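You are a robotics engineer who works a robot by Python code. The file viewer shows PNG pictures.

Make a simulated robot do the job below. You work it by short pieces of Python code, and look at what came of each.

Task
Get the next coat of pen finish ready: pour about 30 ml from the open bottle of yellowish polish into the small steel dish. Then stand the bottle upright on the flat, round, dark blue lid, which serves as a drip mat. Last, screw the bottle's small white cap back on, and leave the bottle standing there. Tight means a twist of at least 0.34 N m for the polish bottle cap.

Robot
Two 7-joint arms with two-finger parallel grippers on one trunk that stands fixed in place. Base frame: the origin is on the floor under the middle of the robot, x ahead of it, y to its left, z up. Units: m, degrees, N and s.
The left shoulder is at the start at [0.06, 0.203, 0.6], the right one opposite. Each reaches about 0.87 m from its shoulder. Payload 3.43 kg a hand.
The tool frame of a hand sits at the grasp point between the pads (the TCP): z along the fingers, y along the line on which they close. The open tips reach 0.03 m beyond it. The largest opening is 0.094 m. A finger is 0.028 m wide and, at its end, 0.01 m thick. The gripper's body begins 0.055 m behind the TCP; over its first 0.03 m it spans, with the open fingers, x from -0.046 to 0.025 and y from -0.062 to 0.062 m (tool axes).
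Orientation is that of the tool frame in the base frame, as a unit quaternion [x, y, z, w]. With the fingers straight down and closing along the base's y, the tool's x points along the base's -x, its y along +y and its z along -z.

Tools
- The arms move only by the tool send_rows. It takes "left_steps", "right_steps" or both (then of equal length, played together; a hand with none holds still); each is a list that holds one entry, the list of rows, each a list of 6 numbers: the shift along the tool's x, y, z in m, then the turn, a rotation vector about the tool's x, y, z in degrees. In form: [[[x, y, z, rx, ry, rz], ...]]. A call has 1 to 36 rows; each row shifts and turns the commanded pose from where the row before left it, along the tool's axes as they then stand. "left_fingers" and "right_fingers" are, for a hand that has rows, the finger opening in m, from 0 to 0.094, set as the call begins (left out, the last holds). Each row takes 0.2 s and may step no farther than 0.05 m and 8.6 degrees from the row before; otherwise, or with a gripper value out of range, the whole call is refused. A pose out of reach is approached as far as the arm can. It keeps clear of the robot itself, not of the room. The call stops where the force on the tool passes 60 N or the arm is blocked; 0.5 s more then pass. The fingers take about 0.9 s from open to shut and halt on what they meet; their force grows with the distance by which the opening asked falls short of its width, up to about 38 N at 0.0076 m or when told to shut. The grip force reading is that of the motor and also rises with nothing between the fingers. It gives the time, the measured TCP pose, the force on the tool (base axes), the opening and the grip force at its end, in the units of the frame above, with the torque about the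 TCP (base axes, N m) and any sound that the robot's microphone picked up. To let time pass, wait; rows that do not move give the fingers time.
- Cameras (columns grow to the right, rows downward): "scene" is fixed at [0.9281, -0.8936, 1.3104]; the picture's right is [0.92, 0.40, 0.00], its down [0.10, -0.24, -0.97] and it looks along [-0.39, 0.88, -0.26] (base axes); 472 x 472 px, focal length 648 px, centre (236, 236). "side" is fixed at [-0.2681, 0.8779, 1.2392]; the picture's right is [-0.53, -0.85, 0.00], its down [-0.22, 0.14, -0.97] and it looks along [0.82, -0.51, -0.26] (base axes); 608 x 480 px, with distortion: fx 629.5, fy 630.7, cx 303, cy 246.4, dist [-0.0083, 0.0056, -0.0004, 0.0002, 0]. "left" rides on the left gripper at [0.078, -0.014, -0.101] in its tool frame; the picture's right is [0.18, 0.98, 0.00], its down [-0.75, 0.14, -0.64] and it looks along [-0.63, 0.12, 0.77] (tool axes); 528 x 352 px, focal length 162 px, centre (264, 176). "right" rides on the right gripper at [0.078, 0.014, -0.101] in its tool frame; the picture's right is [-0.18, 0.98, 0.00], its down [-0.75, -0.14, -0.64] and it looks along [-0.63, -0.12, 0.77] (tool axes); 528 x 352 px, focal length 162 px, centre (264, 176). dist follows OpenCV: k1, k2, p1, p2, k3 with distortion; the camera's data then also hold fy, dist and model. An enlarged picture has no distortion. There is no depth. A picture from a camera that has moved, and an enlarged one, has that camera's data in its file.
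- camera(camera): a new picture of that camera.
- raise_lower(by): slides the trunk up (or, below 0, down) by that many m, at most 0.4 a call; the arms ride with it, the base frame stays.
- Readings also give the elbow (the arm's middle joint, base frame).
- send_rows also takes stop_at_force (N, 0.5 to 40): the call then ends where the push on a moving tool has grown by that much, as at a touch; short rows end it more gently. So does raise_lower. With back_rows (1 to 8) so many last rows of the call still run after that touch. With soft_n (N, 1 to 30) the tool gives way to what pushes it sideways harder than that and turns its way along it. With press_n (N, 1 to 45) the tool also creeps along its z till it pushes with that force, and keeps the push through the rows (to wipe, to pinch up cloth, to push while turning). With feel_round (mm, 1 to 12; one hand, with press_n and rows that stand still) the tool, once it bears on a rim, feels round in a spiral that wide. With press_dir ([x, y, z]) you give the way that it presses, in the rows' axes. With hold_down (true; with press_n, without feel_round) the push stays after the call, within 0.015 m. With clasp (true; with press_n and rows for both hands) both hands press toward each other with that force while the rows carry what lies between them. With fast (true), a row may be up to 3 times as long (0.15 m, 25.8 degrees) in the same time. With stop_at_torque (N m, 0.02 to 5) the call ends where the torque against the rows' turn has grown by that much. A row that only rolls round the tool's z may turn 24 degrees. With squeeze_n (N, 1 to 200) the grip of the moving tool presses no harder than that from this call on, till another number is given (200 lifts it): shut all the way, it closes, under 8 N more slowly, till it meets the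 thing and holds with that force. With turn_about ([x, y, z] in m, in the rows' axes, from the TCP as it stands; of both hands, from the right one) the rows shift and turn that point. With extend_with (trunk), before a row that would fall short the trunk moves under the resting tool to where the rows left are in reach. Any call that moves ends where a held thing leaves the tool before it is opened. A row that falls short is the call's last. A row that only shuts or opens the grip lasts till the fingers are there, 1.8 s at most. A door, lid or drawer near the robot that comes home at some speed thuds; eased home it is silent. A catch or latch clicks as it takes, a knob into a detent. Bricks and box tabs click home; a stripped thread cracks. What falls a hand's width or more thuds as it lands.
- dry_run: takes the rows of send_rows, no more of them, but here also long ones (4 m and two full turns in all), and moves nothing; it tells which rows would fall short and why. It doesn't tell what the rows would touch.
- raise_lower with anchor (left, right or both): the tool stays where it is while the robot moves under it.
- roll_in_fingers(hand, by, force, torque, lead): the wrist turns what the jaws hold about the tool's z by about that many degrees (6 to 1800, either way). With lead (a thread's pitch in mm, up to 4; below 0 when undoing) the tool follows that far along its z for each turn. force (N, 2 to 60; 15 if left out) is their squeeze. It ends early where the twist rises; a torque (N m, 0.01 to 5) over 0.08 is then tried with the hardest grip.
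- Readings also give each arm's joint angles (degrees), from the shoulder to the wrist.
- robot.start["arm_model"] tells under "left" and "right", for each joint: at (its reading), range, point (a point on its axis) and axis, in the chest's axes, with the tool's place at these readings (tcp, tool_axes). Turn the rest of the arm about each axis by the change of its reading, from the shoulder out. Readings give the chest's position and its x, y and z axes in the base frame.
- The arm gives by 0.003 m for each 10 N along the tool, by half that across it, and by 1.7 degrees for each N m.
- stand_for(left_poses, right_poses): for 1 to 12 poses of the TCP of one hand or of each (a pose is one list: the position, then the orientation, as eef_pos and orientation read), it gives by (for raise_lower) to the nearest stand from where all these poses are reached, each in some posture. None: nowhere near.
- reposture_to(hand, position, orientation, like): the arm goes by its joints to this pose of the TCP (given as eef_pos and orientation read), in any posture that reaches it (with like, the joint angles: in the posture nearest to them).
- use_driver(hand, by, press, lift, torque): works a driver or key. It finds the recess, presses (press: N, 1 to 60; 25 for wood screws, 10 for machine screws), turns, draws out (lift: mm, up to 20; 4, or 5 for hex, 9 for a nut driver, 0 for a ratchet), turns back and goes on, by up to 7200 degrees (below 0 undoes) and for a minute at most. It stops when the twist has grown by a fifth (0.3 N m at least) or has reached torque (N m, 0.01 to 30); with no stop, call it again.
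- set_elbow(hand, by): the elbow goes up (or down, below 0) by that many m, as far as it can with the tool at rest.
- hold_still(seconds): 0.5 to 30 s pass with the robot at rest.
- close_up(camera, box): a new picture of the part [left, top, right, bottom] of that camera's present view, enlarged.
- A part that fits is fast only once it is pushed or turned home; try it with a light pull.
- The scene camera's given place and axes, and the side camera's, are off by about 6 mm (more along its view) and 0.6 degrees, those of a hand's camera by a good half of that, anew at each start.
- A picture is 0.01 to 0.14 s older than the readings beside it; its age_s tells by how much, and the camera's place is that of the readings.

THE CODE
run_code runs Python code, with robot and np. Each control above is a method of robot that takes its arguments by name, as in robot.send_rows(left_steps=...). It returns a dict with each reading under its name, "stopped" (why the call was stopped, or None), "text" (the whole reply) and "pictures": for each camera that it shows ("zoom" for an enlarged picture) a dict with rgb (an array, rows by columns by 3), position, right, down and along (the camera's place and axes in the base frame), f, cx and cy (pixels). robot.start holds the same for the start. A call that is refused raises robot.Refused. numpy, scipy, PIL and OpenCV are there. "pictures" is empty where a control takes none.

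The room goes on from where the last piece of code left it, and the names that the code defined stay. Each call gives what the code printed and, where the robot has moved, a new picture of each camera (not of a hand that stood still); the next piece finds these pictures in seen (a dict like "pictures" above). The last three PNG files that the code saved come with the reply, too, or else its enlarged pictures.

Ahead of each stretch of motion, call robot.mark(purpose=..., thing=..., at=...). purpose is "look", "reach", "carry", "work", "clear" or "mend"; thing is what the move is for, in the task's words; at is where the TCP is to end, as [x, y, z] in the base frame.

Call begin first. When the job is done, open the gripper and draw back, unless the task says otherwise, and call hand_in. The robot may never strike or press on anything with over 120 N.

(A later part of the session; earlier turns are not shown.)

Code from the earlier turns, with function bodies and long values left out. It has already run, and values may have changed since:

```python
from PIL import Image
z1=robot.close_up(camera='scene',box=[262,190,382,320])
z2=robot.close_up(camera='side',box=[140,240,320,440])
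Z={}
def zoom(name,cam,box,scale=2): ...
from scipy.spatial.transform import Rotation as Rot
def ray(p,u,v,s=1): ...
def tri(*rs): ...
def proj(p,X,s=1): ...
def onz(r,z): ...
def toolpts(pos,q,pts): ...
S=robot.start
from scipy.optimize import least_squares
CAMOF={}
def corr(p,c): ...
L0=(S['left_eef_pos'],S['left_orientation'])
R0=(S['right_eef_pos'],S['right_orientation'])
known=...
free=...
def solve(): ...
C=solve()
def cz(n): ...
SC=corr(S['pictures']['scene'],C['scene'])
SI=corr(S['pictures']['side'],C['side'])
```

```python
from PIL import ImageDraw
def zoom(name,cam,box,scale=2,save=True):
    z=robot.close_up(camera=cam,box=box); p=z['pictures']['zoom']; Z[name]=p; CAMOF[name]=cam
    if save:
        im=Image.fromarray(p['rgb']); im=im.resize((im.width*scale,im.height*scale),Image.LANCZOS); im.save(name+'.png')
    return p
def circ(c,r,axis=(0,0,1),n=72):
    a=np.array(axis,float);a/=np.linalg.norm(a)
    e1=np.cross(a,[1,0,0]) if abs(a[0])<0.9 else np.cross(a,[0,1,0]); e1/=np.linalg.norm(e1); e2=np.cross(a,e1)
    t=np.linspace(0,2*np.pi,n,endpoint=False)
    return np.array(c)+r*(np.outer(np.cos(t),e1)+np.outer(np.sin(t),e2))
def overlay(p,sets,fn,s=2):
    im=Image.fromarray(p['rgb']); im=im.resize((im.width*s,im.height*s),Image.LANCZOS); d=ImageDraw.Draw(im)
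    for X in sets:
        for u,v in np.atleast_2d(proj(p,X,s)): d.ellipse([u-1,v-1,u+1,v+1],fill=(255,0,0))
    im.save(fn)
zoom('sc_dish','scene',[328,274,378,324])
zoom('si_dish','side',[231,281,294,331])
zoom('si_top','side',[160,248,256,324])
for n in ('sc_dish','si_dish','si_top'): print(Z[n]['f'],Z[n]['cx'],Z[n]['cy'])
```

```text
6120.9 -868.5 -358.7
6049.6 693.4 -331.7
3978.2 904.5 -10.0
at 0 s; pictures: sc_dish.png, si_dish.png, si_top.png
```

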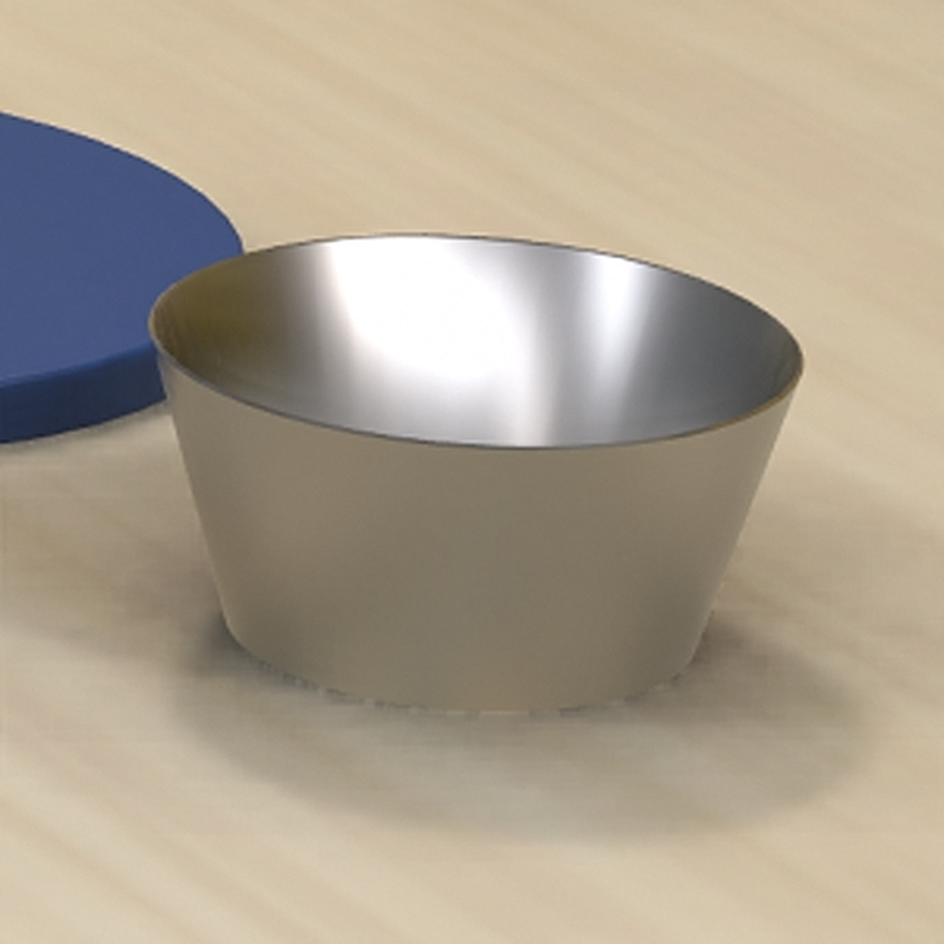

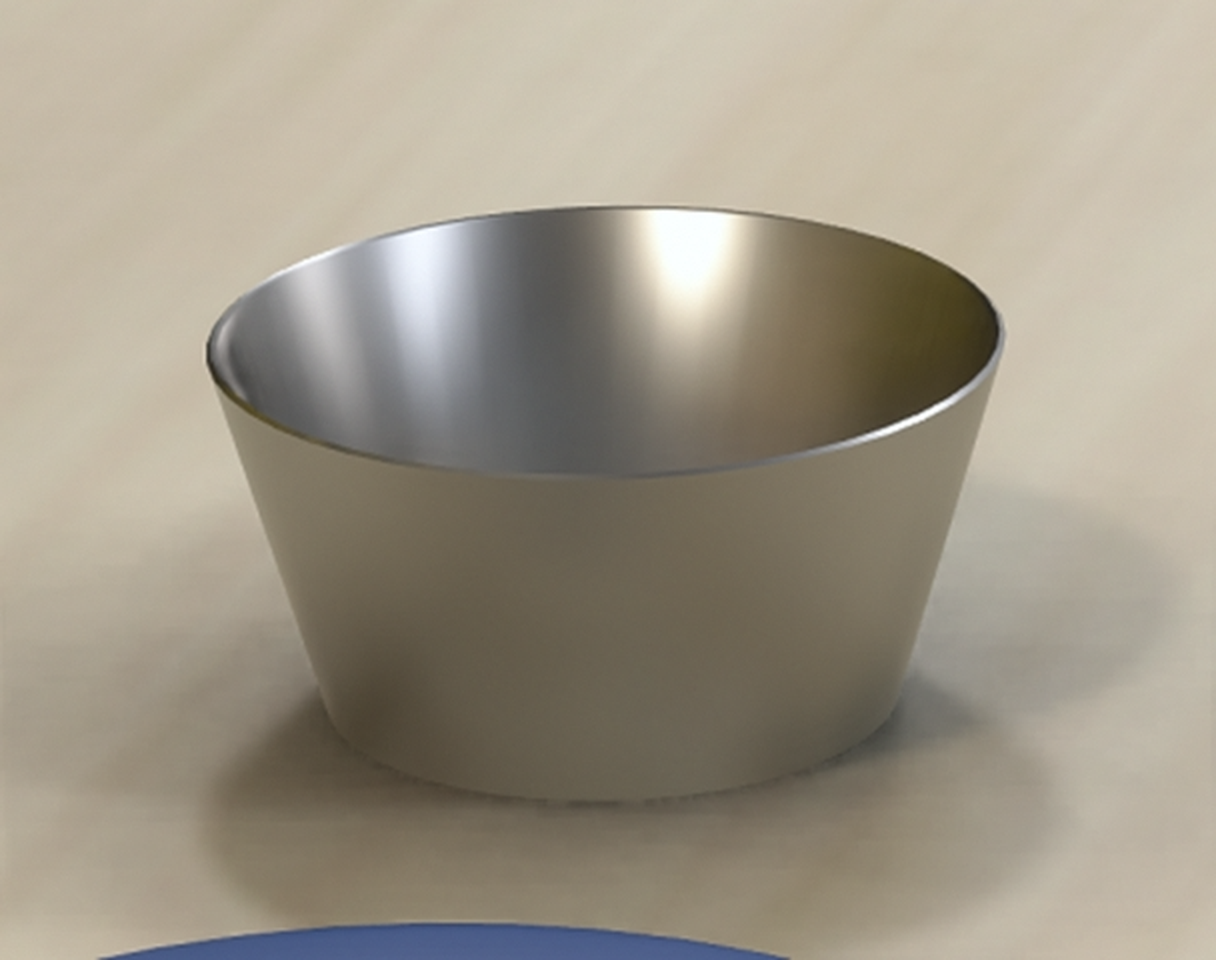

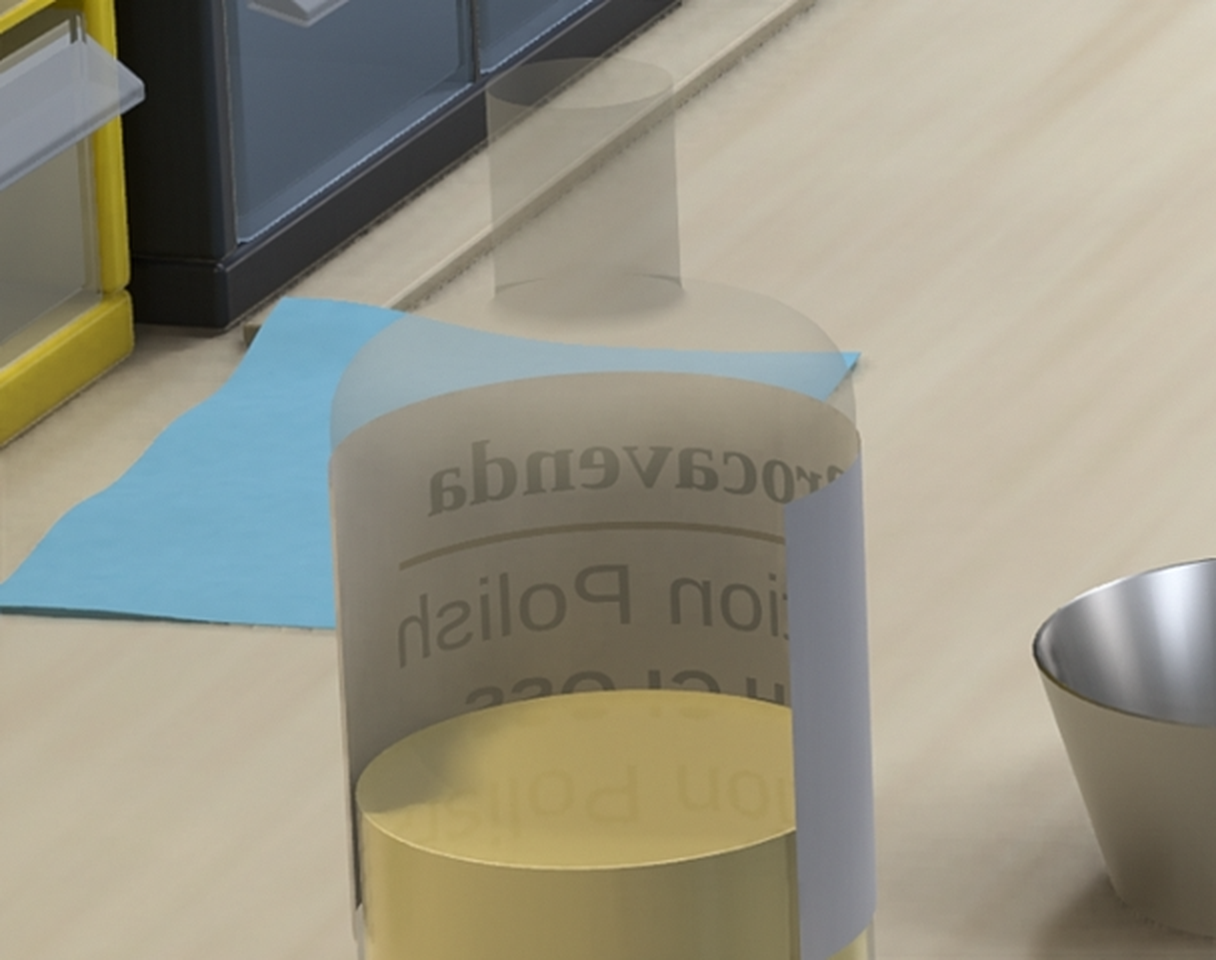

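```python
free['mouth']=[('sc_b',(484,53)),('si_top',(581,83))]
free['rim']=[('sc_dish',(476.5,342)),('si_dish',(606,342))]
C=solve()
def fitcirc(obs,x0,fix=None):
    # obs: list of (cam,[uv...]); x=(cx,cy,z,r)
    fix=fix or {}
    def full(y):
        x=np.array(x0,float); x[[i for i in range(4) if i not in fix]]=y
        for i,v in fix.items(): x[i]=v
        return x
    def res(y):
        x=full(y); r=[]
        for p,uvs in obs:
            P=proj(p,circ(x[:3],x[3],n=360),2); cen=P.mean(0)
            for uv in uvs:
                d=np.linalg.norm(P-uv,axis=1); i=d.argmin(); t=P[(i+1)%360]-P[i-1]; t/=np.linalg.norm(t)
                r.append((uv[0]-P[i,0])*t[1]-(uv[1]-P[i,1])*t[0])
        return r
    s=least_squares(res,[x0[i] for i in range(4) if i not in fix],x_scale=0.001)
    return full(s.x),np.round(s.fun,1)
rim=fitcirc([(cz('sc_dish'),[(149,322),(420,233),(804,363),(540,450),(300,420),(700,281)]),(cz('si_dish'),[(207,352),(630,206),(1005,332),(600,478),(350,456),(900,432)])],[0.641,0.39,0.863,0.036]);print('rim',rim)
db=fitcirc([(cz('sc_dish'),[(500,712),(300,684),(650,690)]),(cz('si_dish'),[(610,802),(400,770),(830,760),(350,744),(885,724)])],[0.641,0.39,0.83,0.027],{0:rim[0][0],1:rim[0][1]});print('dish bottom',db)
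lid=fitcirc([(cz('sc_d'),[(33,318),(270,238),(500,277),(330,418),(150,394)]),(cz('si_b'),[(920,518),(1144,615),(880,724),(780,533),(1080,683)])],[0.535,0.467,0.836,0.06]);print('lid',lid)
lidb=fitcirc([(cz('sc_d'),[(340,452),(150,426),(500,436)]),(cz('si_b'),[(880,755),(1080,714)])],[0.535,0.467,0.83,0.06],{0:lid[0][0],1:lid[0][1],3:lid[0][3]});print('lid bottom',lidb)
mo=fitcirc([(cz('sc_b'),[(440,52),(528,54),(484,43)]),(cz('si_top'),[(486,88),(676,77),(590,57),(570,109)])],[0.464,0.567,1.012,0.0095]);print('mouth',mo)
B=mo[0][:2]
lv=fitcirc([(cz('si_top'),[(357,795),(650,688),(570,869),(790,832),(790,708)])],[0.464,0.567,0.94,0.026],{0:B[0],1:B[1]});print('level',lv)
lb=fitcirc([(cz('si_top'),[(330,460),(630,371),(861,440)])],[0.464,0.567,0.975,0.028],{0:B[0],1:B[1]});print('label top',lb)
nb=fitcirc([(cz('si_top'),[(496,300),(683,290),(600,271)])],[0.464,0.567,0.99,0.0095],{0:B[0],1:B[1]});print('neck base',nb)
cp=fitcirc([(cz('sc_b'),[(208,643),(326,645),(267,659)]),(cz('z2'),[(428,772)])],[0.394,0.635,0.855,0.0135]);print('cap',cp)
cb=fitcirc([(cz('sc_b'),[(265,764)])],[0.394,0.635,0.83,0.0135],{0:cp[0][0],1:cp[0][1],3:cp[0][3]});print('cap bottom',cb)
prof=[(0.829,0.025),(0.833,0.0276),(0.9,0.0276),(0.976,0.0276),(0.982,0.026),(0.987,0.021),(0.990,0.0097),(1.012,0.0097)]
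overlay(cz('sc_b'),[circ([*B,z],r) for z,r in prof],'o1.png')
overlay(cz('si_b'),[circ([*B,z],r) for z,r in prof],'o2.png')
zoom('sc_edge','scene',[240,255,340,355])
```

```text
res [ 0.4  0.1  0.6  1.7  0.3 -0.1  0.4 -0.3 -0.4  0.4  0.5 -0.1 -0.6 -0.  -0.1  0.1  0.9 -0.1 -0.6  0.  -0.1  0.2  0.6 -0.1  0.1  0.5 -0.1 -0.7  0.2 -0.3  0.2
  0.3 -0.   0.  -0.  -0.  -0.4  0.5 -0.4 -0.5  0.3 -0.3  0.3  0.3]
mouth [0.4643 0.5668 1.0122] [0.0018 0.0031 0.0016]
bottom [0.4641 0.5674 0.8309] [0.0014 0.0025 0.0016]
lid [0.5351 0.4668 0.8362] [0.0014 0.0028 0.0018]
rim [0.641  0.3905 0.8629] [0.0016 0.0035 0.0021]
rim (array([0.6409, 0.3904, 0.8632, 0.0359]), array([-2.9, -1. ,  1.7, -2.8, -2.2,  4.2, -2. , -2.5,  2.6,  4.3, -0.7,  0.5]))
dish bottom (array([0.6409, 0.3904, 0.8288, 0.0255]), array([-1.4, -7.5, -1.3,  3.1,  2.8,  3.1, -1.4,  0.6]))
lid (array([0.5349, 0.4667, 0.8371, 0.058 ]), array([-2.8, -2.2,  4.2, -1.5, -1.1, -1. ,  3.2, -0.1, -2.3,  2.1]))
lid bottom (array([0.5349, 0.4667, 0.8296, 0.058 ]), array([-0.7,  1.4, -2.2, -0. ,  1.9]))
mouth (array([0.4642, 0.5669, 1.0124, 0.0096]), array([-0.1,  0.4,  0.8, -0.1,  0. , -0.2,  0.1]))
level (array([0.4642, 0.5669, 0.9367, 0.0262]), array([-0.2, -0.8, -0.1,  0.1,  0.9]))
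label top (array([0.4642, 0.5669, 0.9725, 0.0273]), array([-0.9,  0.3,  0.8]))
neck base (array([0.4642, 0.5669, 0.9892, 0.0097]), array([-0.4,  0.5, -0.1]))
cap (array([0.3935, 0.6374, 0.855 , 0.0136]), array([ 0.,  0., -0.,  0.]))
cap bottom (array([0.3935, 0.6374, 0.8299, 0.0136]), array([-0.]))
at 0 s; pictures: o1.png, o2.png, sc_edge.png
```

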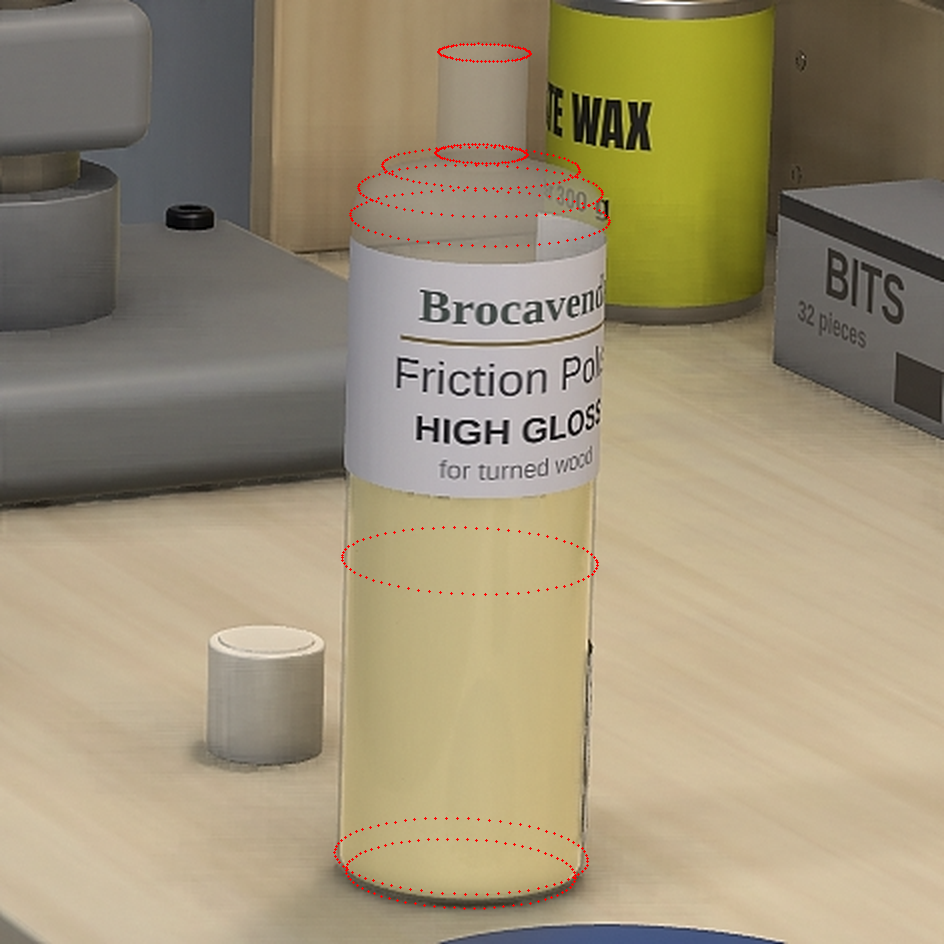

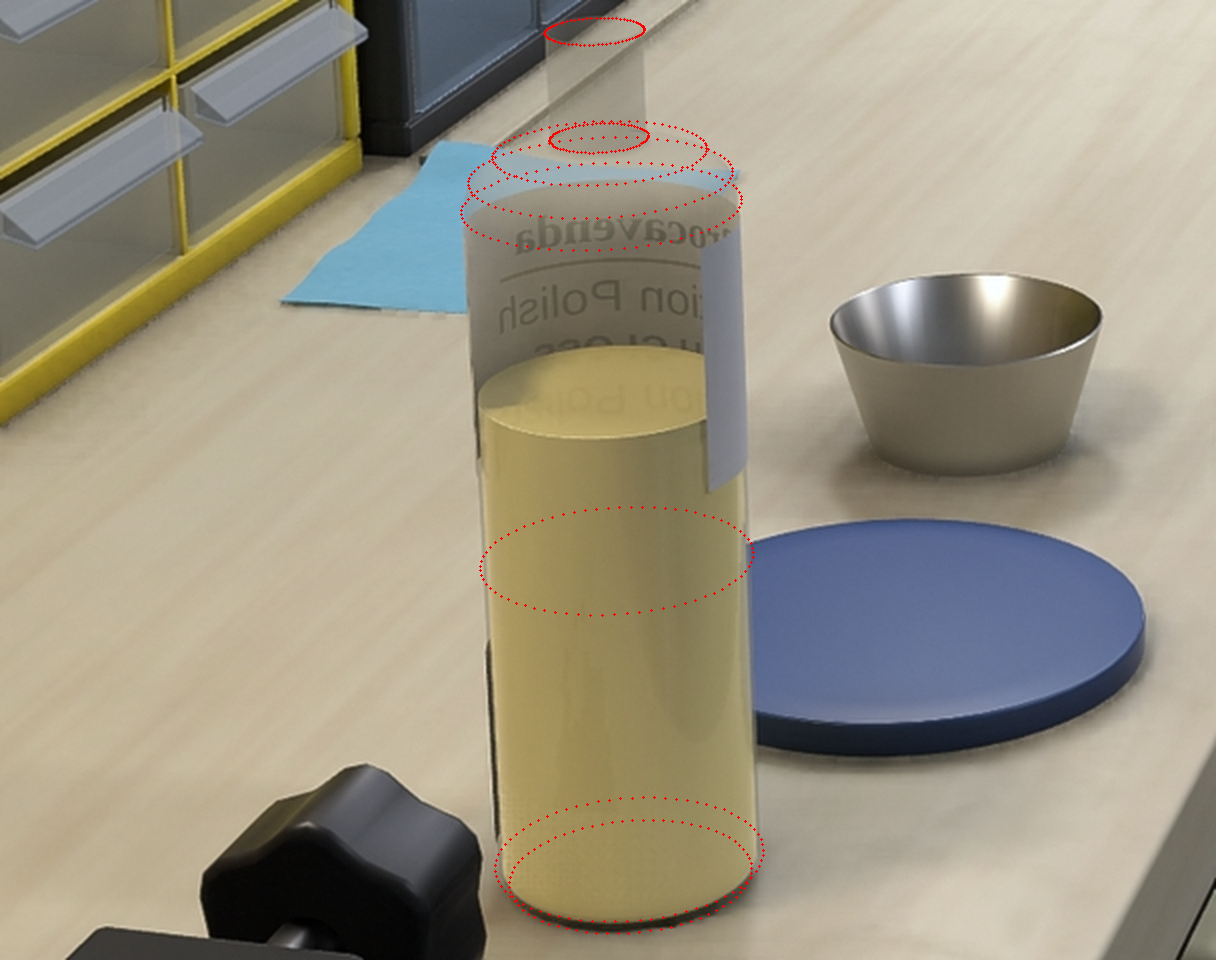

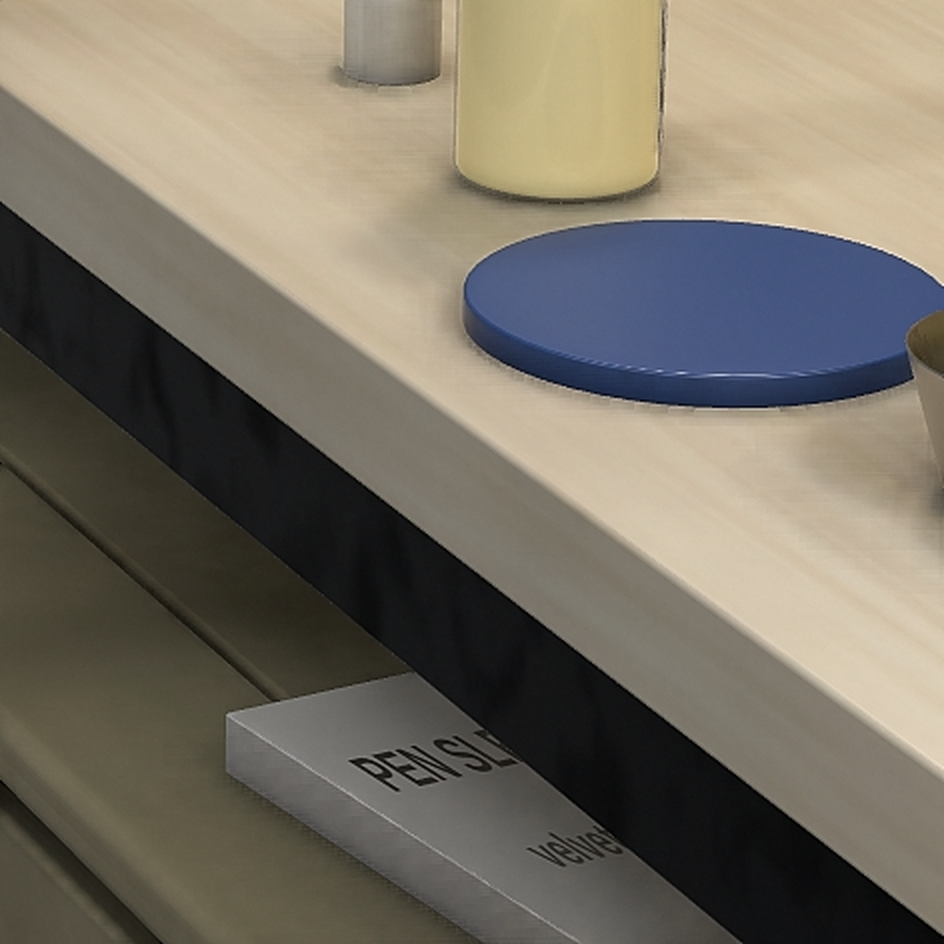

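```python
ZB=0.8298
for uv in ((0,88),(500,455),(944,772)): e=onz(ray(cz('sc_edge'),*uv,2),ZB); print('edge',e,e[0]+e[1])
HB=0.1825
def rin(h): return np.interp(h,[0.001,0.004,0.144,0.150,0.155,0.158,0.1595,HB],[0.024,0.0262,0.0262,0.0245,0.0195,0.013,0.009,0.009])
hs=np.linspace(0.001,HB,1500)
def vol(th,head=0.0):
    t=np.radians(th); r=rin(hs)
    x=-0.009+((HB-hs)*np.cos(t)+head)/np.sin(t)
    u=np.clip(x/r,-1,1); A=r*r*(np.arcsin(u)+u*np.sqrt(1-u*u)+np.pi/2)
    return np.trapezoid(A,hs)*1e6
m=hs<0.9367-ZB; V0=np.trapezoid(np.pi*rin(hs[m])**2,hs[m])*1e6;print('V0',V0)
for th in range(78,90): print(th,round(V0-vol(th),1),round(V0-vol(th,0.001),1),round(V0-vol(th,0.003),1))
def dishV(z,fl=0.001):
    zz=np.linspace(ZB+fl,z,200); r=np.interp(zz,[ZB,0.8632],[0.0260,0.0359])-0.0007
    return np.trapezoid(np.pi*r*r,zz)*1e6
for h in (0.008,0.010,0.012,0.013,0.014,0.015,0.016,0.018): print(h,round(dishV(ZB+h),1))
AM=S['arm_model']; CH0=np.array(S['chest position']); CA=np.array(S['chest axes']).T
def fk(side,q,lift=0):
    m=AM[side]; P=np.array(m['point']+[m['tcp']]); A=np.array(m['axis']); A=A/np.linalg.norm(A,axis=1)[:,None]; T=np.array(m['tool_axes']).T
    for i in range(7):
        R=Rot.from_rotvec(A[i]*np.radians(q[i]-m['at'][i])).as_matrix()
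        P[i+1:]=P[i]+(P[i+1:]-P[i])@R.T; A[i+1:]=A[i+1:]@R.T; T=R@T
    return P@CA.T+CH0+[0,0,lift],CA@T
for s in ('left','right'): print(fk(s,AM[s]['at']))
def ori(yaw,pitch):
    # fingers pointing along yaw, pitch degrees below level; camera on the under side
    return Rot.from_euler('z',yaw,degrees=True)*Rot.from_euler('y',90+pitch,degrees=True)
print(ori(0,90).as_quat())
def row(p0,R0,p1,R1): return [*R0.inv().apply(np.array(p1)-p0),*np.degrees((R0.inv()*R1).as_rotvec())]
pL=np.array(S['left_eef_pos']);RL=Rot.from_quat(S['left_orientation'])
r=robot.dry_run(left_steps=[[[float(v) for v in row(pL,RL,[0.46,0.563,0.925],ori(42,20))]]]);print(r)
for pitch,z in ((10,0.88),(15,0.885),(20,0.89),(0,0.88)):
    print(robot.stand_for(right_poses=[[0.529,0.4585,z,*ori(54.7,pitch).as_quat().tolist()]])['text'])
```

```text
edge [0.3014 0.5777 0.8298] 0.8790767867956714
edge [0.5187 0.3597 0.8298] 0.8783688164901184
edge [0.6577 0.2234 0.8298] 0.8811091183546432
V0 227.6840342397963
78 -30.0 -36.2 -48.0
79 -19.8 -26.7 -39.7
80 -8.0 -15.4 -29.7
81 4.9 -2.9 -18.1
82 18.5 10.5 -5.3
83 32.5 24.4 8.2
84 47.0 38.7 22.2
85 61.6 53.3 36.6
86 76.3 68.1 51.3
87 91.1 82.8 66.1
88 105.6 97.5 80.9
89 120.0 112.0 95.6
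0.008 15.6
0.01 20.5
0.012 25.6
0.013 28.3
0.014 31.0
0.015 33.7
0.016 36.5
0.018 42.3
(array([[0.059 , 0.1466, 0.448 ],
       [0.059 , 0.2021, 0.6   ],
       [0.0405, 0.1978, 0.7012],
       [0.0155, 0.2191, 0.942 ],
       [0.0484, 0.2927, 1.0134],
       [0.1417, 0.4694, 1.094 ],
       [0.1422, 0.4697, 1.024 ],
       [0.1432, 0.4702, 0.889 ]]), array([[-1.    , -0.0003,  0.0073],
       [-0.0003,  1.    ,  0.0039],
       [-0.0073,  0.0039, -1.0001]]))
(array([[ 0.0592, -0.148 ,  0.4479],
       [ 0.0592, -0.2035,  0.6   ],
       [ 0.0736, -0.2329,  0.6976],
       [ 0.1403, -0.2859,  0.9253],
       [ 0.2235, -0.2712,  0.9921],
       [ 0.4157, -0.2071,  1.0654],
       [ 0.4161, -0.2068,  0.9954],
       [ 0.4171, -0.2063,  0.8604]]), array([[-1.    , -0.0004,  0.0069],
       [-0.0004,  1.    ,  0.0037],
       [-0.0069,  0.0037, -1.0001]]))
[0. 1. 0. 0.]
{'stopped': None, 'text': 'every row is in reach', 'every row is in reach': '', 'pictures': {}}
by: None
by: None
by: None
by: None
at 0 s; pictures: scene, side
```

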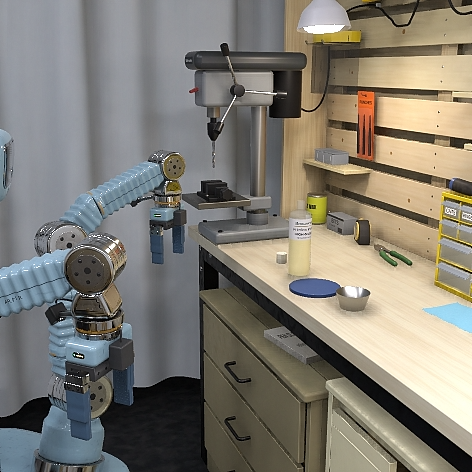

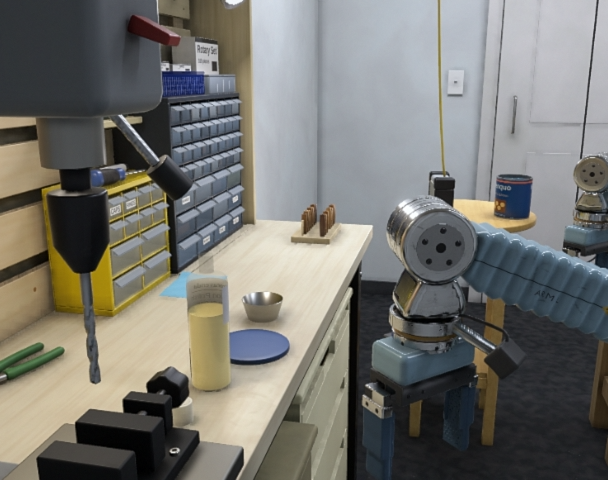

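```python
import time
LID=np.array([0.5349,0.4667])
def ik(side,p,R,q0,lift=0,w=1e-3):
    rg=np.array(AM[side]['range'])
    def res(q):
        P,T=fk(side,q,lift)
        return np.concatenate([(P[-1]-p)*100,Rot.from_matrix(T@R.as_matrix().T).as_rotvec()*30,w*(q-q0)])
    s=least_squares(res,np.clip(q0,rg[:,0]+.1,rg[:,1]-.1),bounds=(rg[:,0],rg[:,1]))
    return s.x,np.linalg.norm(s.fun[:3])/100,np.degrees(np.linalg.norm(s.fun[3:6])/30)
qR=np.array(AM['right']['at']);qL=np.array(AM['left']['at'])
print(ik('right',np.array([0.529,0.4585,0.88]),ori(54.7,0),qR,0.095))
t=time.time()
for pitch,z in ((0,0.88),(-10,0.9),(10,0.88)):
  for back in (0.02,0.03,0.04,0.06,0.08,0.12):
    d=np.array([np.cos(np.radians(54.7)),np.sin(np.radians(54.7))])
    p=LID-back*d
    print(pitch,z,back,robot.stand_for(right_poses=[[*p.tolist(),z,*ori(54.7,pitch).as_quat().tolist()]])['text'])
print(time.time()-t)
pR=np.array(S['right_eef_pos']);RR=Rot.from_quat(S['right_orientation'])
print(robot.dry_run(right_steps=[[[float(v) for v in row(pR,RR,[0.523,0.45,0.88],ori(54.7,0))]]])['text'])
```

```text
(array([-62.4065,  67.8061, -15.9654,  47.0958,  -7.9051,  -7.6371,  10.9942]), np.float64(2.807176349587319e-06), np.float64(0.0010143935584539165))
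0 0.88 0.02 by: None
0 0.88 0.03 by: None
0 0.88 0.04 by: None
0 0.88 0.06 by: 0.0
0 0.88 0.08 by: 0.0
0 0.88 0.12 by: 0.0
-10 0.9 0.02 by: None
-10 0.9 0.03 by: None
-10 0.9 0.04 by: None
-10 0.9 0.06 by: 0.0
-10 0.9 0.08 by: 0.0
-10 0.9 0.12 by: 0.0
10 0.88 0.02 by: None
10 0.88 0.03 by: None
10 0.88 0.04 by: None
10 0.88 0.06 by: None
10 0.88 0.08 by: 0.0
10 0.88 0.12 by: 0.0
2.1056833267211914
every row is in reach
at 0 s; pictures: scene, side
```

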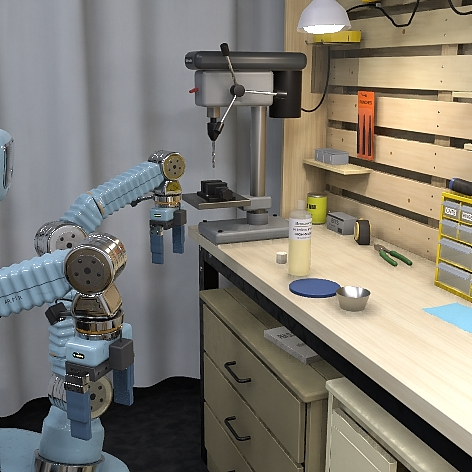

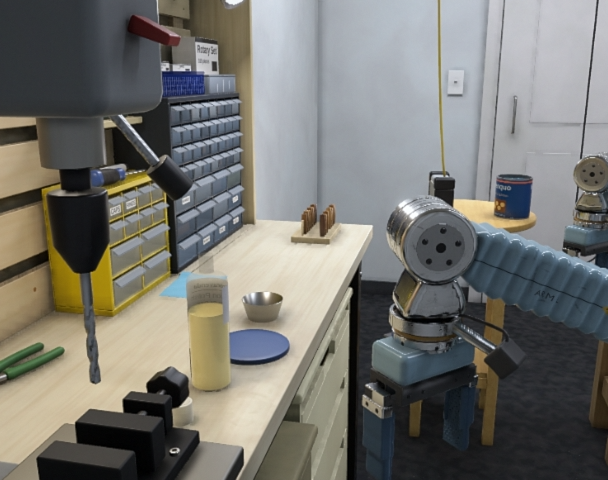

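```python
def dirv(a): return np.array([np.cos(np.radians(a)),np.sin(np.radians(a)),0])
def fl(rows): return [[[float(v) for v in r] for r in rows]]
def rows_of(p0,R0,poses):
    out=[]
    for p,R in poses: out.append(row(p0,R0,p,R)); p0,R0=np.array(p),R
    return out
for pitch,z in ((10,0.88),(15,0.885),(20,0.89),(30,0.89)):
    p=np.array([*LID,z])-0.015*dirv(54.7)
    print(pitch,robot.dry_run(right_steps=fl([row(pR,RR,p,ori(54.7,pitch))]))['text'])
    q,e1,e2=ik('right',p,ori(54.7,pitch),qR,0.09);print(q.round(0),e1,e2,fk('right',q,0.09)[0][[3,4,5]].round(3).tolist())
for lift in (0.09,):
  for pitch in (30,35,40,50):
    q=qL.copy()
    for yaw in (100,80,60,30,0,-20,-40):
        R=ori(yaw,pitch); p=np.array([*LID,1.02])-R.apply([0,0,0.015])
        q,e1,e2=ik('left',p,R,q,lift);print(pitch,yaw,q.round(0),round(e1,4),round(e2,1),fk('left',q,lift)[0][[3,5]].round(2).tolist())
```

```text
10 right hand would fall short: row 1 (row 1: the arm is stretched; short by 0.031 m and 4.0 degrees; the last pose is in reach with the trunk moved by 0.05 m; with extend_with the robot looks for a place from which the rows are in reach)
[-57.  67.  -0.  40. -31.  11.  21.] 1.7238169066829405e-06 0.0006698395543623328 [[0.239, 0.023, 0.879], [0.297, 0.106, 0.915], [0.41, 0.29, 0.916]]
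15 right hand would fall short: row 1 (row 1: the arm is stretched; short by 0.06 m and 8.0 degrees; no clear posture reaches the last pose from here; with extend_with the robot looks for a place from which the rows are in reach)
[-55.  71.   8.  29. -30.  23.  12.] 3.9902227495698285e-06 0.00014566203306595456 [[0.245, 0.032, 0.86], [0.304, 0.109, 0.908], [0.412, 0.293, 0.938]]
20 right hand would fall short: row 1 (row 1: the arm is stretched; short by 0.096 m and 12.0 degrees; no clear posture reaches the last pose from here; with extend_with the robot looks for a place from which the rows are in reach)
[-57.  77.   5.  13. -19.  37.   3.] 0.005677494852597791 0.5062480502731949 [[0.242, 0.054, 0.828], [0.298, 0.121, 0.892], [0.412, 0.292, 0.956]]
30 right hand would fall short: row 1 (row 1: the arm is stretched; short by 0.167 m and 20.0 degrees; no clear posture reaches the last pose from here; with extend_with the robot looks for a place from which the rows are in reach)
[-58.  75.  -3.  13. -10.  46.   1.] 0.026298846364896357 2.722563427184923 [[0.24, 0.051, 0.837], [0.292, 0.118, 0.904], [0.407, 0.286, 0.973]]
30 100 [129. -41.  90.  59. -32.  80.  69.] 0.0491 6.4 [[0.23, 0.15, 0.99], [0.51, 0.26, 1.1]]
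30 80 [129. -38.  90.  57. -26.  70.  55.] 0.0106 1.3 [[0.22, 0.16, 0.99], [0.49, 0.27, 1.12]]
30 60 [117. -27.  89.  67. -30.  57.  45.] 0.0 0.0 [[0.16, 0.19, 1.02], [0.44, 0.3, 1.13]]
30 30 [ 86. -12.  67.  76. -20.  43.  13.] 0.0 0.0 [[0.09, 0.26, 1.03], [0.37, 0.37, 1.13]]
30 0 [ 80.  -3.  56.  68.  16.  53. -36.] 0.0 0.0 [[0.09, 0.31, 1.02], [0.34, 0.47, 1.13]]
30 -20 [ 71.  12.  59.  52.  10.  70. -46.] 0.0 0.0 [[0.12, 0.38, 0.98], [0.36, 0.53, 1.13]]
30 -40 [ 41.  32.  52.  13.  -1. 102. -53.] 0.006 0.7 [[0.23, 0.4, 0.92], [0.38, 0.58, 1.12]]
35 100 [129. -39.  90.  58. -29.  82.  68.] 0.0546 7.1 [[0.22, 0.16, 0.99], [0.5, 0.26, 1.11]]
35 80 [129. -36.  90.  56. -23.  73.  53.] 0.0187 2.4 [[0.22, 0.17, 1.0], [0.48, 0.28, 1.13]]
35 60 [123. -27.  94.  60. -24.  63.  40.] 0.0 0.0 [[0.18, 0.2, 1.02], [0.44, 0.31, 1.15]]
35 30 [ 97.  -8.  83.  70. -25.  53.  15.] 0.0 0.0 [[0.1, 0.28, 1.02], [0.38, 0.38, 1.15]]
35 0 [ 91.  11.  93.  62. -22.  62. -15.] 0.0 0.0 [[0.09, 0.38, 0.98], [0.35, 0.47, 1.15]]
35 -20 [ 69.  24.  88.  44. -26.  80. -31.] 0.0 0.0 [[0.14, 0.42, 0.94], [0.37, 0.53, 1.15]]
35 -40 [ 41.  33.  77.  13. -29. 104. -50.] 0.0137 1.7 [[0.23, 0.39, 0.92], [0.39, 0.57, 1.13]]
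40 100 [129. -38.  90.  56. -25.  83.  67.] 0.0603 7.9 [[0.22, 0.16, 0.99], [0.49, 0.27, 1.13]]
40 80 [129. -35.  90.  55. -19.  76.  51.] 0.0271 3.5 [[0.21, 0.18, 1.0], [0.47, 0.29, 1.14]]
40 60 [129. -31.  90.  54. -10.  69.  32.] 0.0019 0.2 [[0.2, 0.2, 1.01], [0.45, 0.32, 1.16]]
40 30 [117. -12.  96.  62. -13.  60.   8.] 0.0 0.0 [[0.13, 0.27, 1.02], [0.39, 0.38, 1.16]]
40 0 [ 73.  14.  83.  54. -31.  72. -11.] 0.0 0.0 [[0.12, 0.39, 0.98], [0.37, 0.47, 1.16]]
40 -20 [ 55.  26.  81.  33. -33.  90. -31.] 0.0 0.0 [[0.18, 0.41, 0.94], [0.38, 0.52, 1.16]]
40 -40 [ 39.  32.  71.  13. -28. 106. -50.] 0.0214 2.6 [[0.23, 0.39, 0.93], [0.39, 0.56, 1.14]]
50 100 [129. -35.  90.  55. -19.  87.  65.] 0.0721 9.4 [[0.21, 0.18, 1.0], [0.47, 0.29, 1.14]]
50 80 [129. -32.  90.  53. -14.  81.  48.] 0.0447 5.8 [[0.2, 0.19, 1.0], [0.46, 0.3, 1.16]]
50 60 [129. -29.  90.  53.  -6.  76.  29.] 0.0245 3.2 [[0.19, 0.21, 1.01], [0.44, 0.33, 1.17]]
50 30 [129. -22.  90.  53.   9.  72.  -3.] 0.0132 1.7 [[0.17, 0.24, 1.02], [0.4, 0.39, 1.18]]
50 0 [129. -15.  90.  56.  23.  75. -35.] 0.0282 3.6 [[0.14, 0.27, 1.02], [0.37, 0.44, 1.17]]
50 -20 [129. -12.  90.  58.  30.  80. -55.] 0.0506 6.6 [[0.13, 0.29, 1.02], [0.35, 0.47, 1.16]]
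50 -40 [129. -10.  90.  60.  34.  87. -72.] 0.0795 10.4 [[0.12, 0.3, 1.02], [0.34, 0.49, 1.14]]
at 0 s; pictures: scene, side
```

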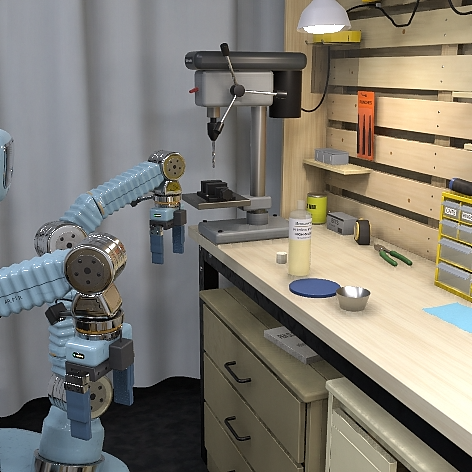

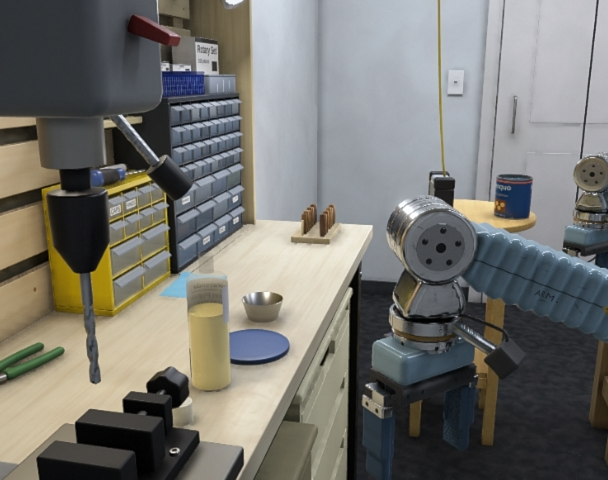

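```python
CAP=np.array([0.3935,0.6374]); DISH=np.array([0.6409,0.3904])
dz=np.array([0,0,0.085])
def cappose(yaw,z,c=LID,pitch=30,off=0.015):
    R=ori(yaw,pitch); return np.array([*c,z])-R.apply([0,0,off]),R
PR=np.array([*LID,0.88])-0.012*dirv(54.7)-dz
Lp=[cappose(45,0.86,CAP)]+[cappose(y,1.02-dz[2]) for y in (45,60,75,85,75,60,45,30,15,0,-15,-25,-35)]
Rp=[(PR-0.12*dirv(54.7),ori(54.7,8))]+[(PR,ori(54.7,8))]*(len(Lp)-1)
print(robot.dry_run(left_steps=fl(rows_of(pL,RL,Lp)),right_steps=fl(rows_of(pR,RR,Rp)))['text'])
# pour geometry
PSI,PHI,HG,OFF=40,-33,0.088,0.004
Rg=ori(PSI,20)
def bottle_pose(th,g):  # g: where the gripped point of the bottle's axis is
    Rt=Rot.from_rotvec(np.radians(th)*dirv(PHI+90)); R=Rt*Rg
    return np.array(g)-R.apply([0,0,OFF]),R
def g_for_lip(th,lip):
    Rt=Rot.from_rotvec(np.radians(th)*dirv(PHI+90))
    return np.array(lip)-Rt.apply(np.array([0,0,HB-HG])+0.0096*dirv(PHI))
LIP=np.array([*DISH,0.896])-0.011*dirv(PHI)
def box(x,y,z): return np.array([[a,b,c] for a in x for b in y for c in z])
def handpts(gap):
    return {'fingers':box((-.014,.014),(-gap/2-.012,gap/2+.012),(0.03,-0.055)),'body':box((-.025,.025),(-.062,.062),(-.055,-.11)),'motor':box((-.046,-.025),(-.025,.025),(-.055,-.11)),'cam':box((.06,.11),(-.04,.04),(-.088,-.14))}
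for th in (70,75,80,84,87):
    g=g_for_lip(th,LIP);p,R=bottle_pose(th,g);a=Rot.from_rotvec(np.radians(th)*dirv(PHI+90)).apply([0,0,1])
    Bp=np.vstack([circ(g+a*(h-HG),rin(h)+0.0008,a) for h in np.linspace(0.001,HB,90)])
    rimp=circ([*DISH,0.8632],0.036)
    print(th,g,{k:round((p+R.apply(v))[:,2].min(),3) for k,v in handpts(0.054).items()},'bottle',Bp[:,2].min().round(3),'rim',np.linalg.norm(Bp[:,None]-rimp,axis=2).min().round(3),ik('left',p,R,qL)[0].round(0))
G0=np.array([*B,ZB+HG])
pre=(bottle_pose(0,G0)[0]-Rg.apply([0,0,0.085]),Rg)
seq=[pre,bottle_pose(0,G0),bottle_pose(0,G0+[0,0,.03]),bottle_pose(40,[*LID,0.935]),bottle_pose(80,g_for_lip(80,LIP)),bottle_pose(88,g_for_lip(88,LIP)),bottle_pose(0,[*LID,0.94])]
print(robot.dry_run(left_steps=fl(rows_of(pL,RL,seq)))['text'],pre[0])
```

```text
every row is in reach
70 [0.5544 0.4465 0.8727] {'fingers': np.float64(0.825), 'body': np.float64(0.833), 'motor': np.float64(0.878), 'cam': np.float64(0.846)} bottle 0.819 rim 0.006 [ 11.  15.  26.  77. -94.  86.   9.]
75 [0.553  0.4475 0.8808] {'fingers': np.float64(0.834), 'body': np.float64(0.841), 'motor': np.float64(0.882), 'cam': np.float64(0.86)} bottle 0.833 rim 0.009 [ 10.  16.  25.  76. -95.  88.   4.]
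80 [0.5522 0.448  0.889 ] {'fingers': np.float64(0.843), 'body': np.float64(0.849), 'motor': np.float64(0.887), 'cam': np.float64(0.875)} bottle 0.848 rim 0.013 [129. -60.  64.  74.   6.  47. -44.]
84 [0.552  0.4481 0.8957] {'fingers': np.float64(0.851), 'body': np.float64(0.855), 'motor': np.float64(0.89), 'cam': np.float64(0.886)} bottle 0.86 rim 0.015 [129. -59.  66.  73.   1.  48. -44.]
87 [0.5521 0.4481 0.9006] {'fingers': np.float64(0.855), 'body': np.float64(0.857), 'motor': np.float64(0.892), 'cam': np.float64(0.892)} bottle 0.869 rim 0.017 [129. -58.  67.  72.  -3.  49. -44.]
every row is in reach [0.4002 0.5132 0.9482]
at 0 s; pictures: scene, side
```

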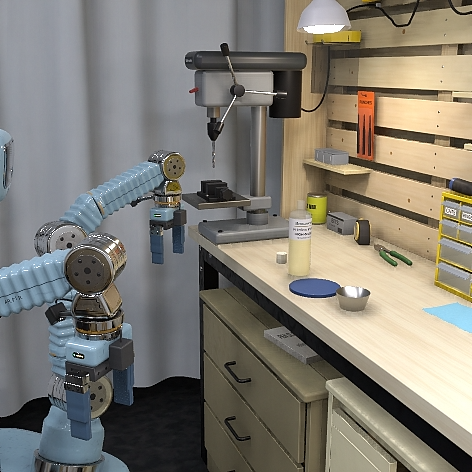

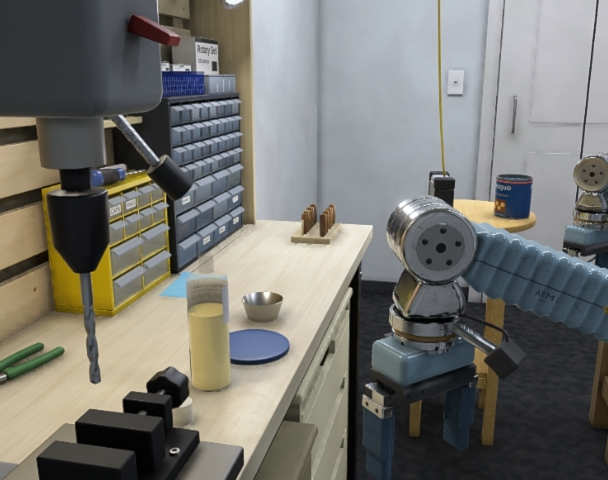

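```python
CMD={'left':(pL.copy(),RL),'right':(pR.copy(),RR)}
LAST={'r':S}
def meas(side,r=None):
    r=r or LAST['r']; return np.array(r[side+'_eef_pos']),Rot.from_quat(r[side+'_orientation'])
def ease(n,a=0.25):
    t=np.arange(1,n+1)/n; v=1/(1-a)
    return np.where(t<a,v*t*t/(2*a),np.where(t>1-a,1-v*(1-t)**2/(2*a),v*(t-a/2)))
def lerp(A,Bq,s): return A[0]+(np.array(Bq[0])-A[0])*s, A[1]*Rot.from_rotvec((A[1].inv()*Bq[1]).as_rotvec()*s)
def line(A,Bq,v=0.045,w=8.0,nmin=2,a=0.25):
    d=np.linalg.norm(np.array(Bq[0])-A[0]); an=np.degrees((A[1].inv()*Bq[1]).magnitude())
    n=max(nmin,int(np.ceil(max(d/v,an/w)/(1-a))))
    return [lerp(A,Bq,s) for s in ease(n,a)]
def report(r,sides):
    print('t',r['time_s'],'stopped',r['stopped'],'trunk',r.get('trunk travel left (down, up)'),{k:v for k,v in r.items() if 'sound' in k or 'heard' in k})
    for s in sides:
        p,R=meas(s,r)
        print(s,p,'err mm',((p-CMD[s][0])*1000).round(1),'deg',np.degrees((R*CMD[s][1].inv()).as_rotvec()).round(2),'F',r[s+'_wrist_force'],'M',r[s+'_moment'],'gap',r[s+'_finger_gap'],r[s+'_gripper_force'],'q',r[s+'_joint angles'],'elbow',r[s+'_elbow'])
def go(left=None,right=None,quiet=False,**kw):
    sides=[]
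    for s,ps in (('left',left),('right',right)):
        if ps is not None: kw[s+'_steps']=fl(rows_of(*CMD[s],ps)); sides.append(s)
    r=robot.send_rows(**kw); LAST['r']=r
    for s,ps in (('left',left),('right',right)):
        if ps is not None: CMD[s]=(np.array(ps[-1][0]),ps[-1][1]) if r['stopped'] is None else meas(s,r)
    if not quiet: report(r,sides)
    return r
robot.mark(purpose='reach',thing='open bottle of yellowish polish',at=bottle_pose(0,G0)[0].tolist())
r=go(left=line(CMD['left'],pre))
print(r['text'])
def zoom_at(name,cam,X,half,**k):
    P=corr(S['pictures'][cam],C[cam]) if cam in C else robot.camera(camera=cam)['pictures'][cam]
    u,v=proj(P,X); H,W=P['rgb'].shape[:2]; hw=half*W/H
    u=np.clip(u,hw,W-hw); v=np.clip(v,half,H-half)
    return zoom(name,cam,[int(round(u-hw)),int(round(v-half)),int(round(u+hw)),int(round(v+half))],**k)
L1=(r['left_eef_pos'],r['left_orientation'])
tip=toolpts(*L1,[0,0,0.03])
zoom_at('sc_L1','scene',tip,40);zoom_at('si_L1','side',tip,55)
TIPS=[[0.014,0.047,0.03],[-0.014,0.047,0.03],[0.014,-0.047,0.03],[-0.014,-0.047,0.03]]
for z in ('sc_L1','si_L1'): print(z,proj(cz(z),toolpts(*L1,TIPS),2).round(0).tolist())
```

```text
t 3.9 stopped None trunk [-0.155, 0.095] {}
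left [0.4013 0.5127 0.9478] err mm [ 1.1 -0.5 -0.4] deg [-0.3   0.25 -0.18] F [0.2, 0.1, -0.5] M [0.02, 0.0, 0.0] gap 0.0941 0.1 q [75.6, -33.1, 29.2, 96.2, 18.0, 29.0, -16.4] elbow [0.0382, 0.158, 0.9417]
time_s: 3.9
left_eef_pos: [0.4013, 0.5127, 0.9478]
left_orientation: [-0.28, 0.772, 0.194, 0.537]
left_wrist_force: [0.2, 0.1, -0.5]
left_moment: [0.02, 0.0, 0.0]
left_finger_gap: 0.0941
left_gripper_force: 0.1
left_joint angles: [75.6, -33.1, 29.2, 96.2, 18.0, 29.0, -16.4]
left_elbow: [0.0382, 0.158, 0.9417]
right_eef_pos: [0.4248, -0.2031, 0.8598]
right_orientation: [0.0, 1.0, 0.0, 0.0]
right_wrist_force: [0.8, 0.1, 0.1]
right_moment: [-0.01, -0.01, -0.04]
right_finger_gap: 0.0939
right_gripper_force: 0.1
right_joint angles: [-22.0, 8.7, 2.1, 68.7, -19.7, 109.5, 18.5]
right_elbow: [0.1425, -0.2848, 0.9263]
left joints allow a turn about the tool's z of: [210.0, -220.0]
trunk travel left (down, up): [-0.155, 0.095]
chest position: [0.0041, 0.0024, 0.6004]
chest axes: [[1.0, -0.0001, -0.0078], [0.0001, 1.0, -0.0046], [0.0078, 0.0046, 1.0]]
sc_L1 [[373.0, 477.0], [419.0, 352.0], [529.0, 588.0], [579.0, 456.0]]
si_L1 [[512.0, 688.0], [443.0, 508.0], [754.0, 460.0], [694.0, 297.0]]
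at 4 s; pictures: scene, left, side, sc_L1.png, si_L1.png
```

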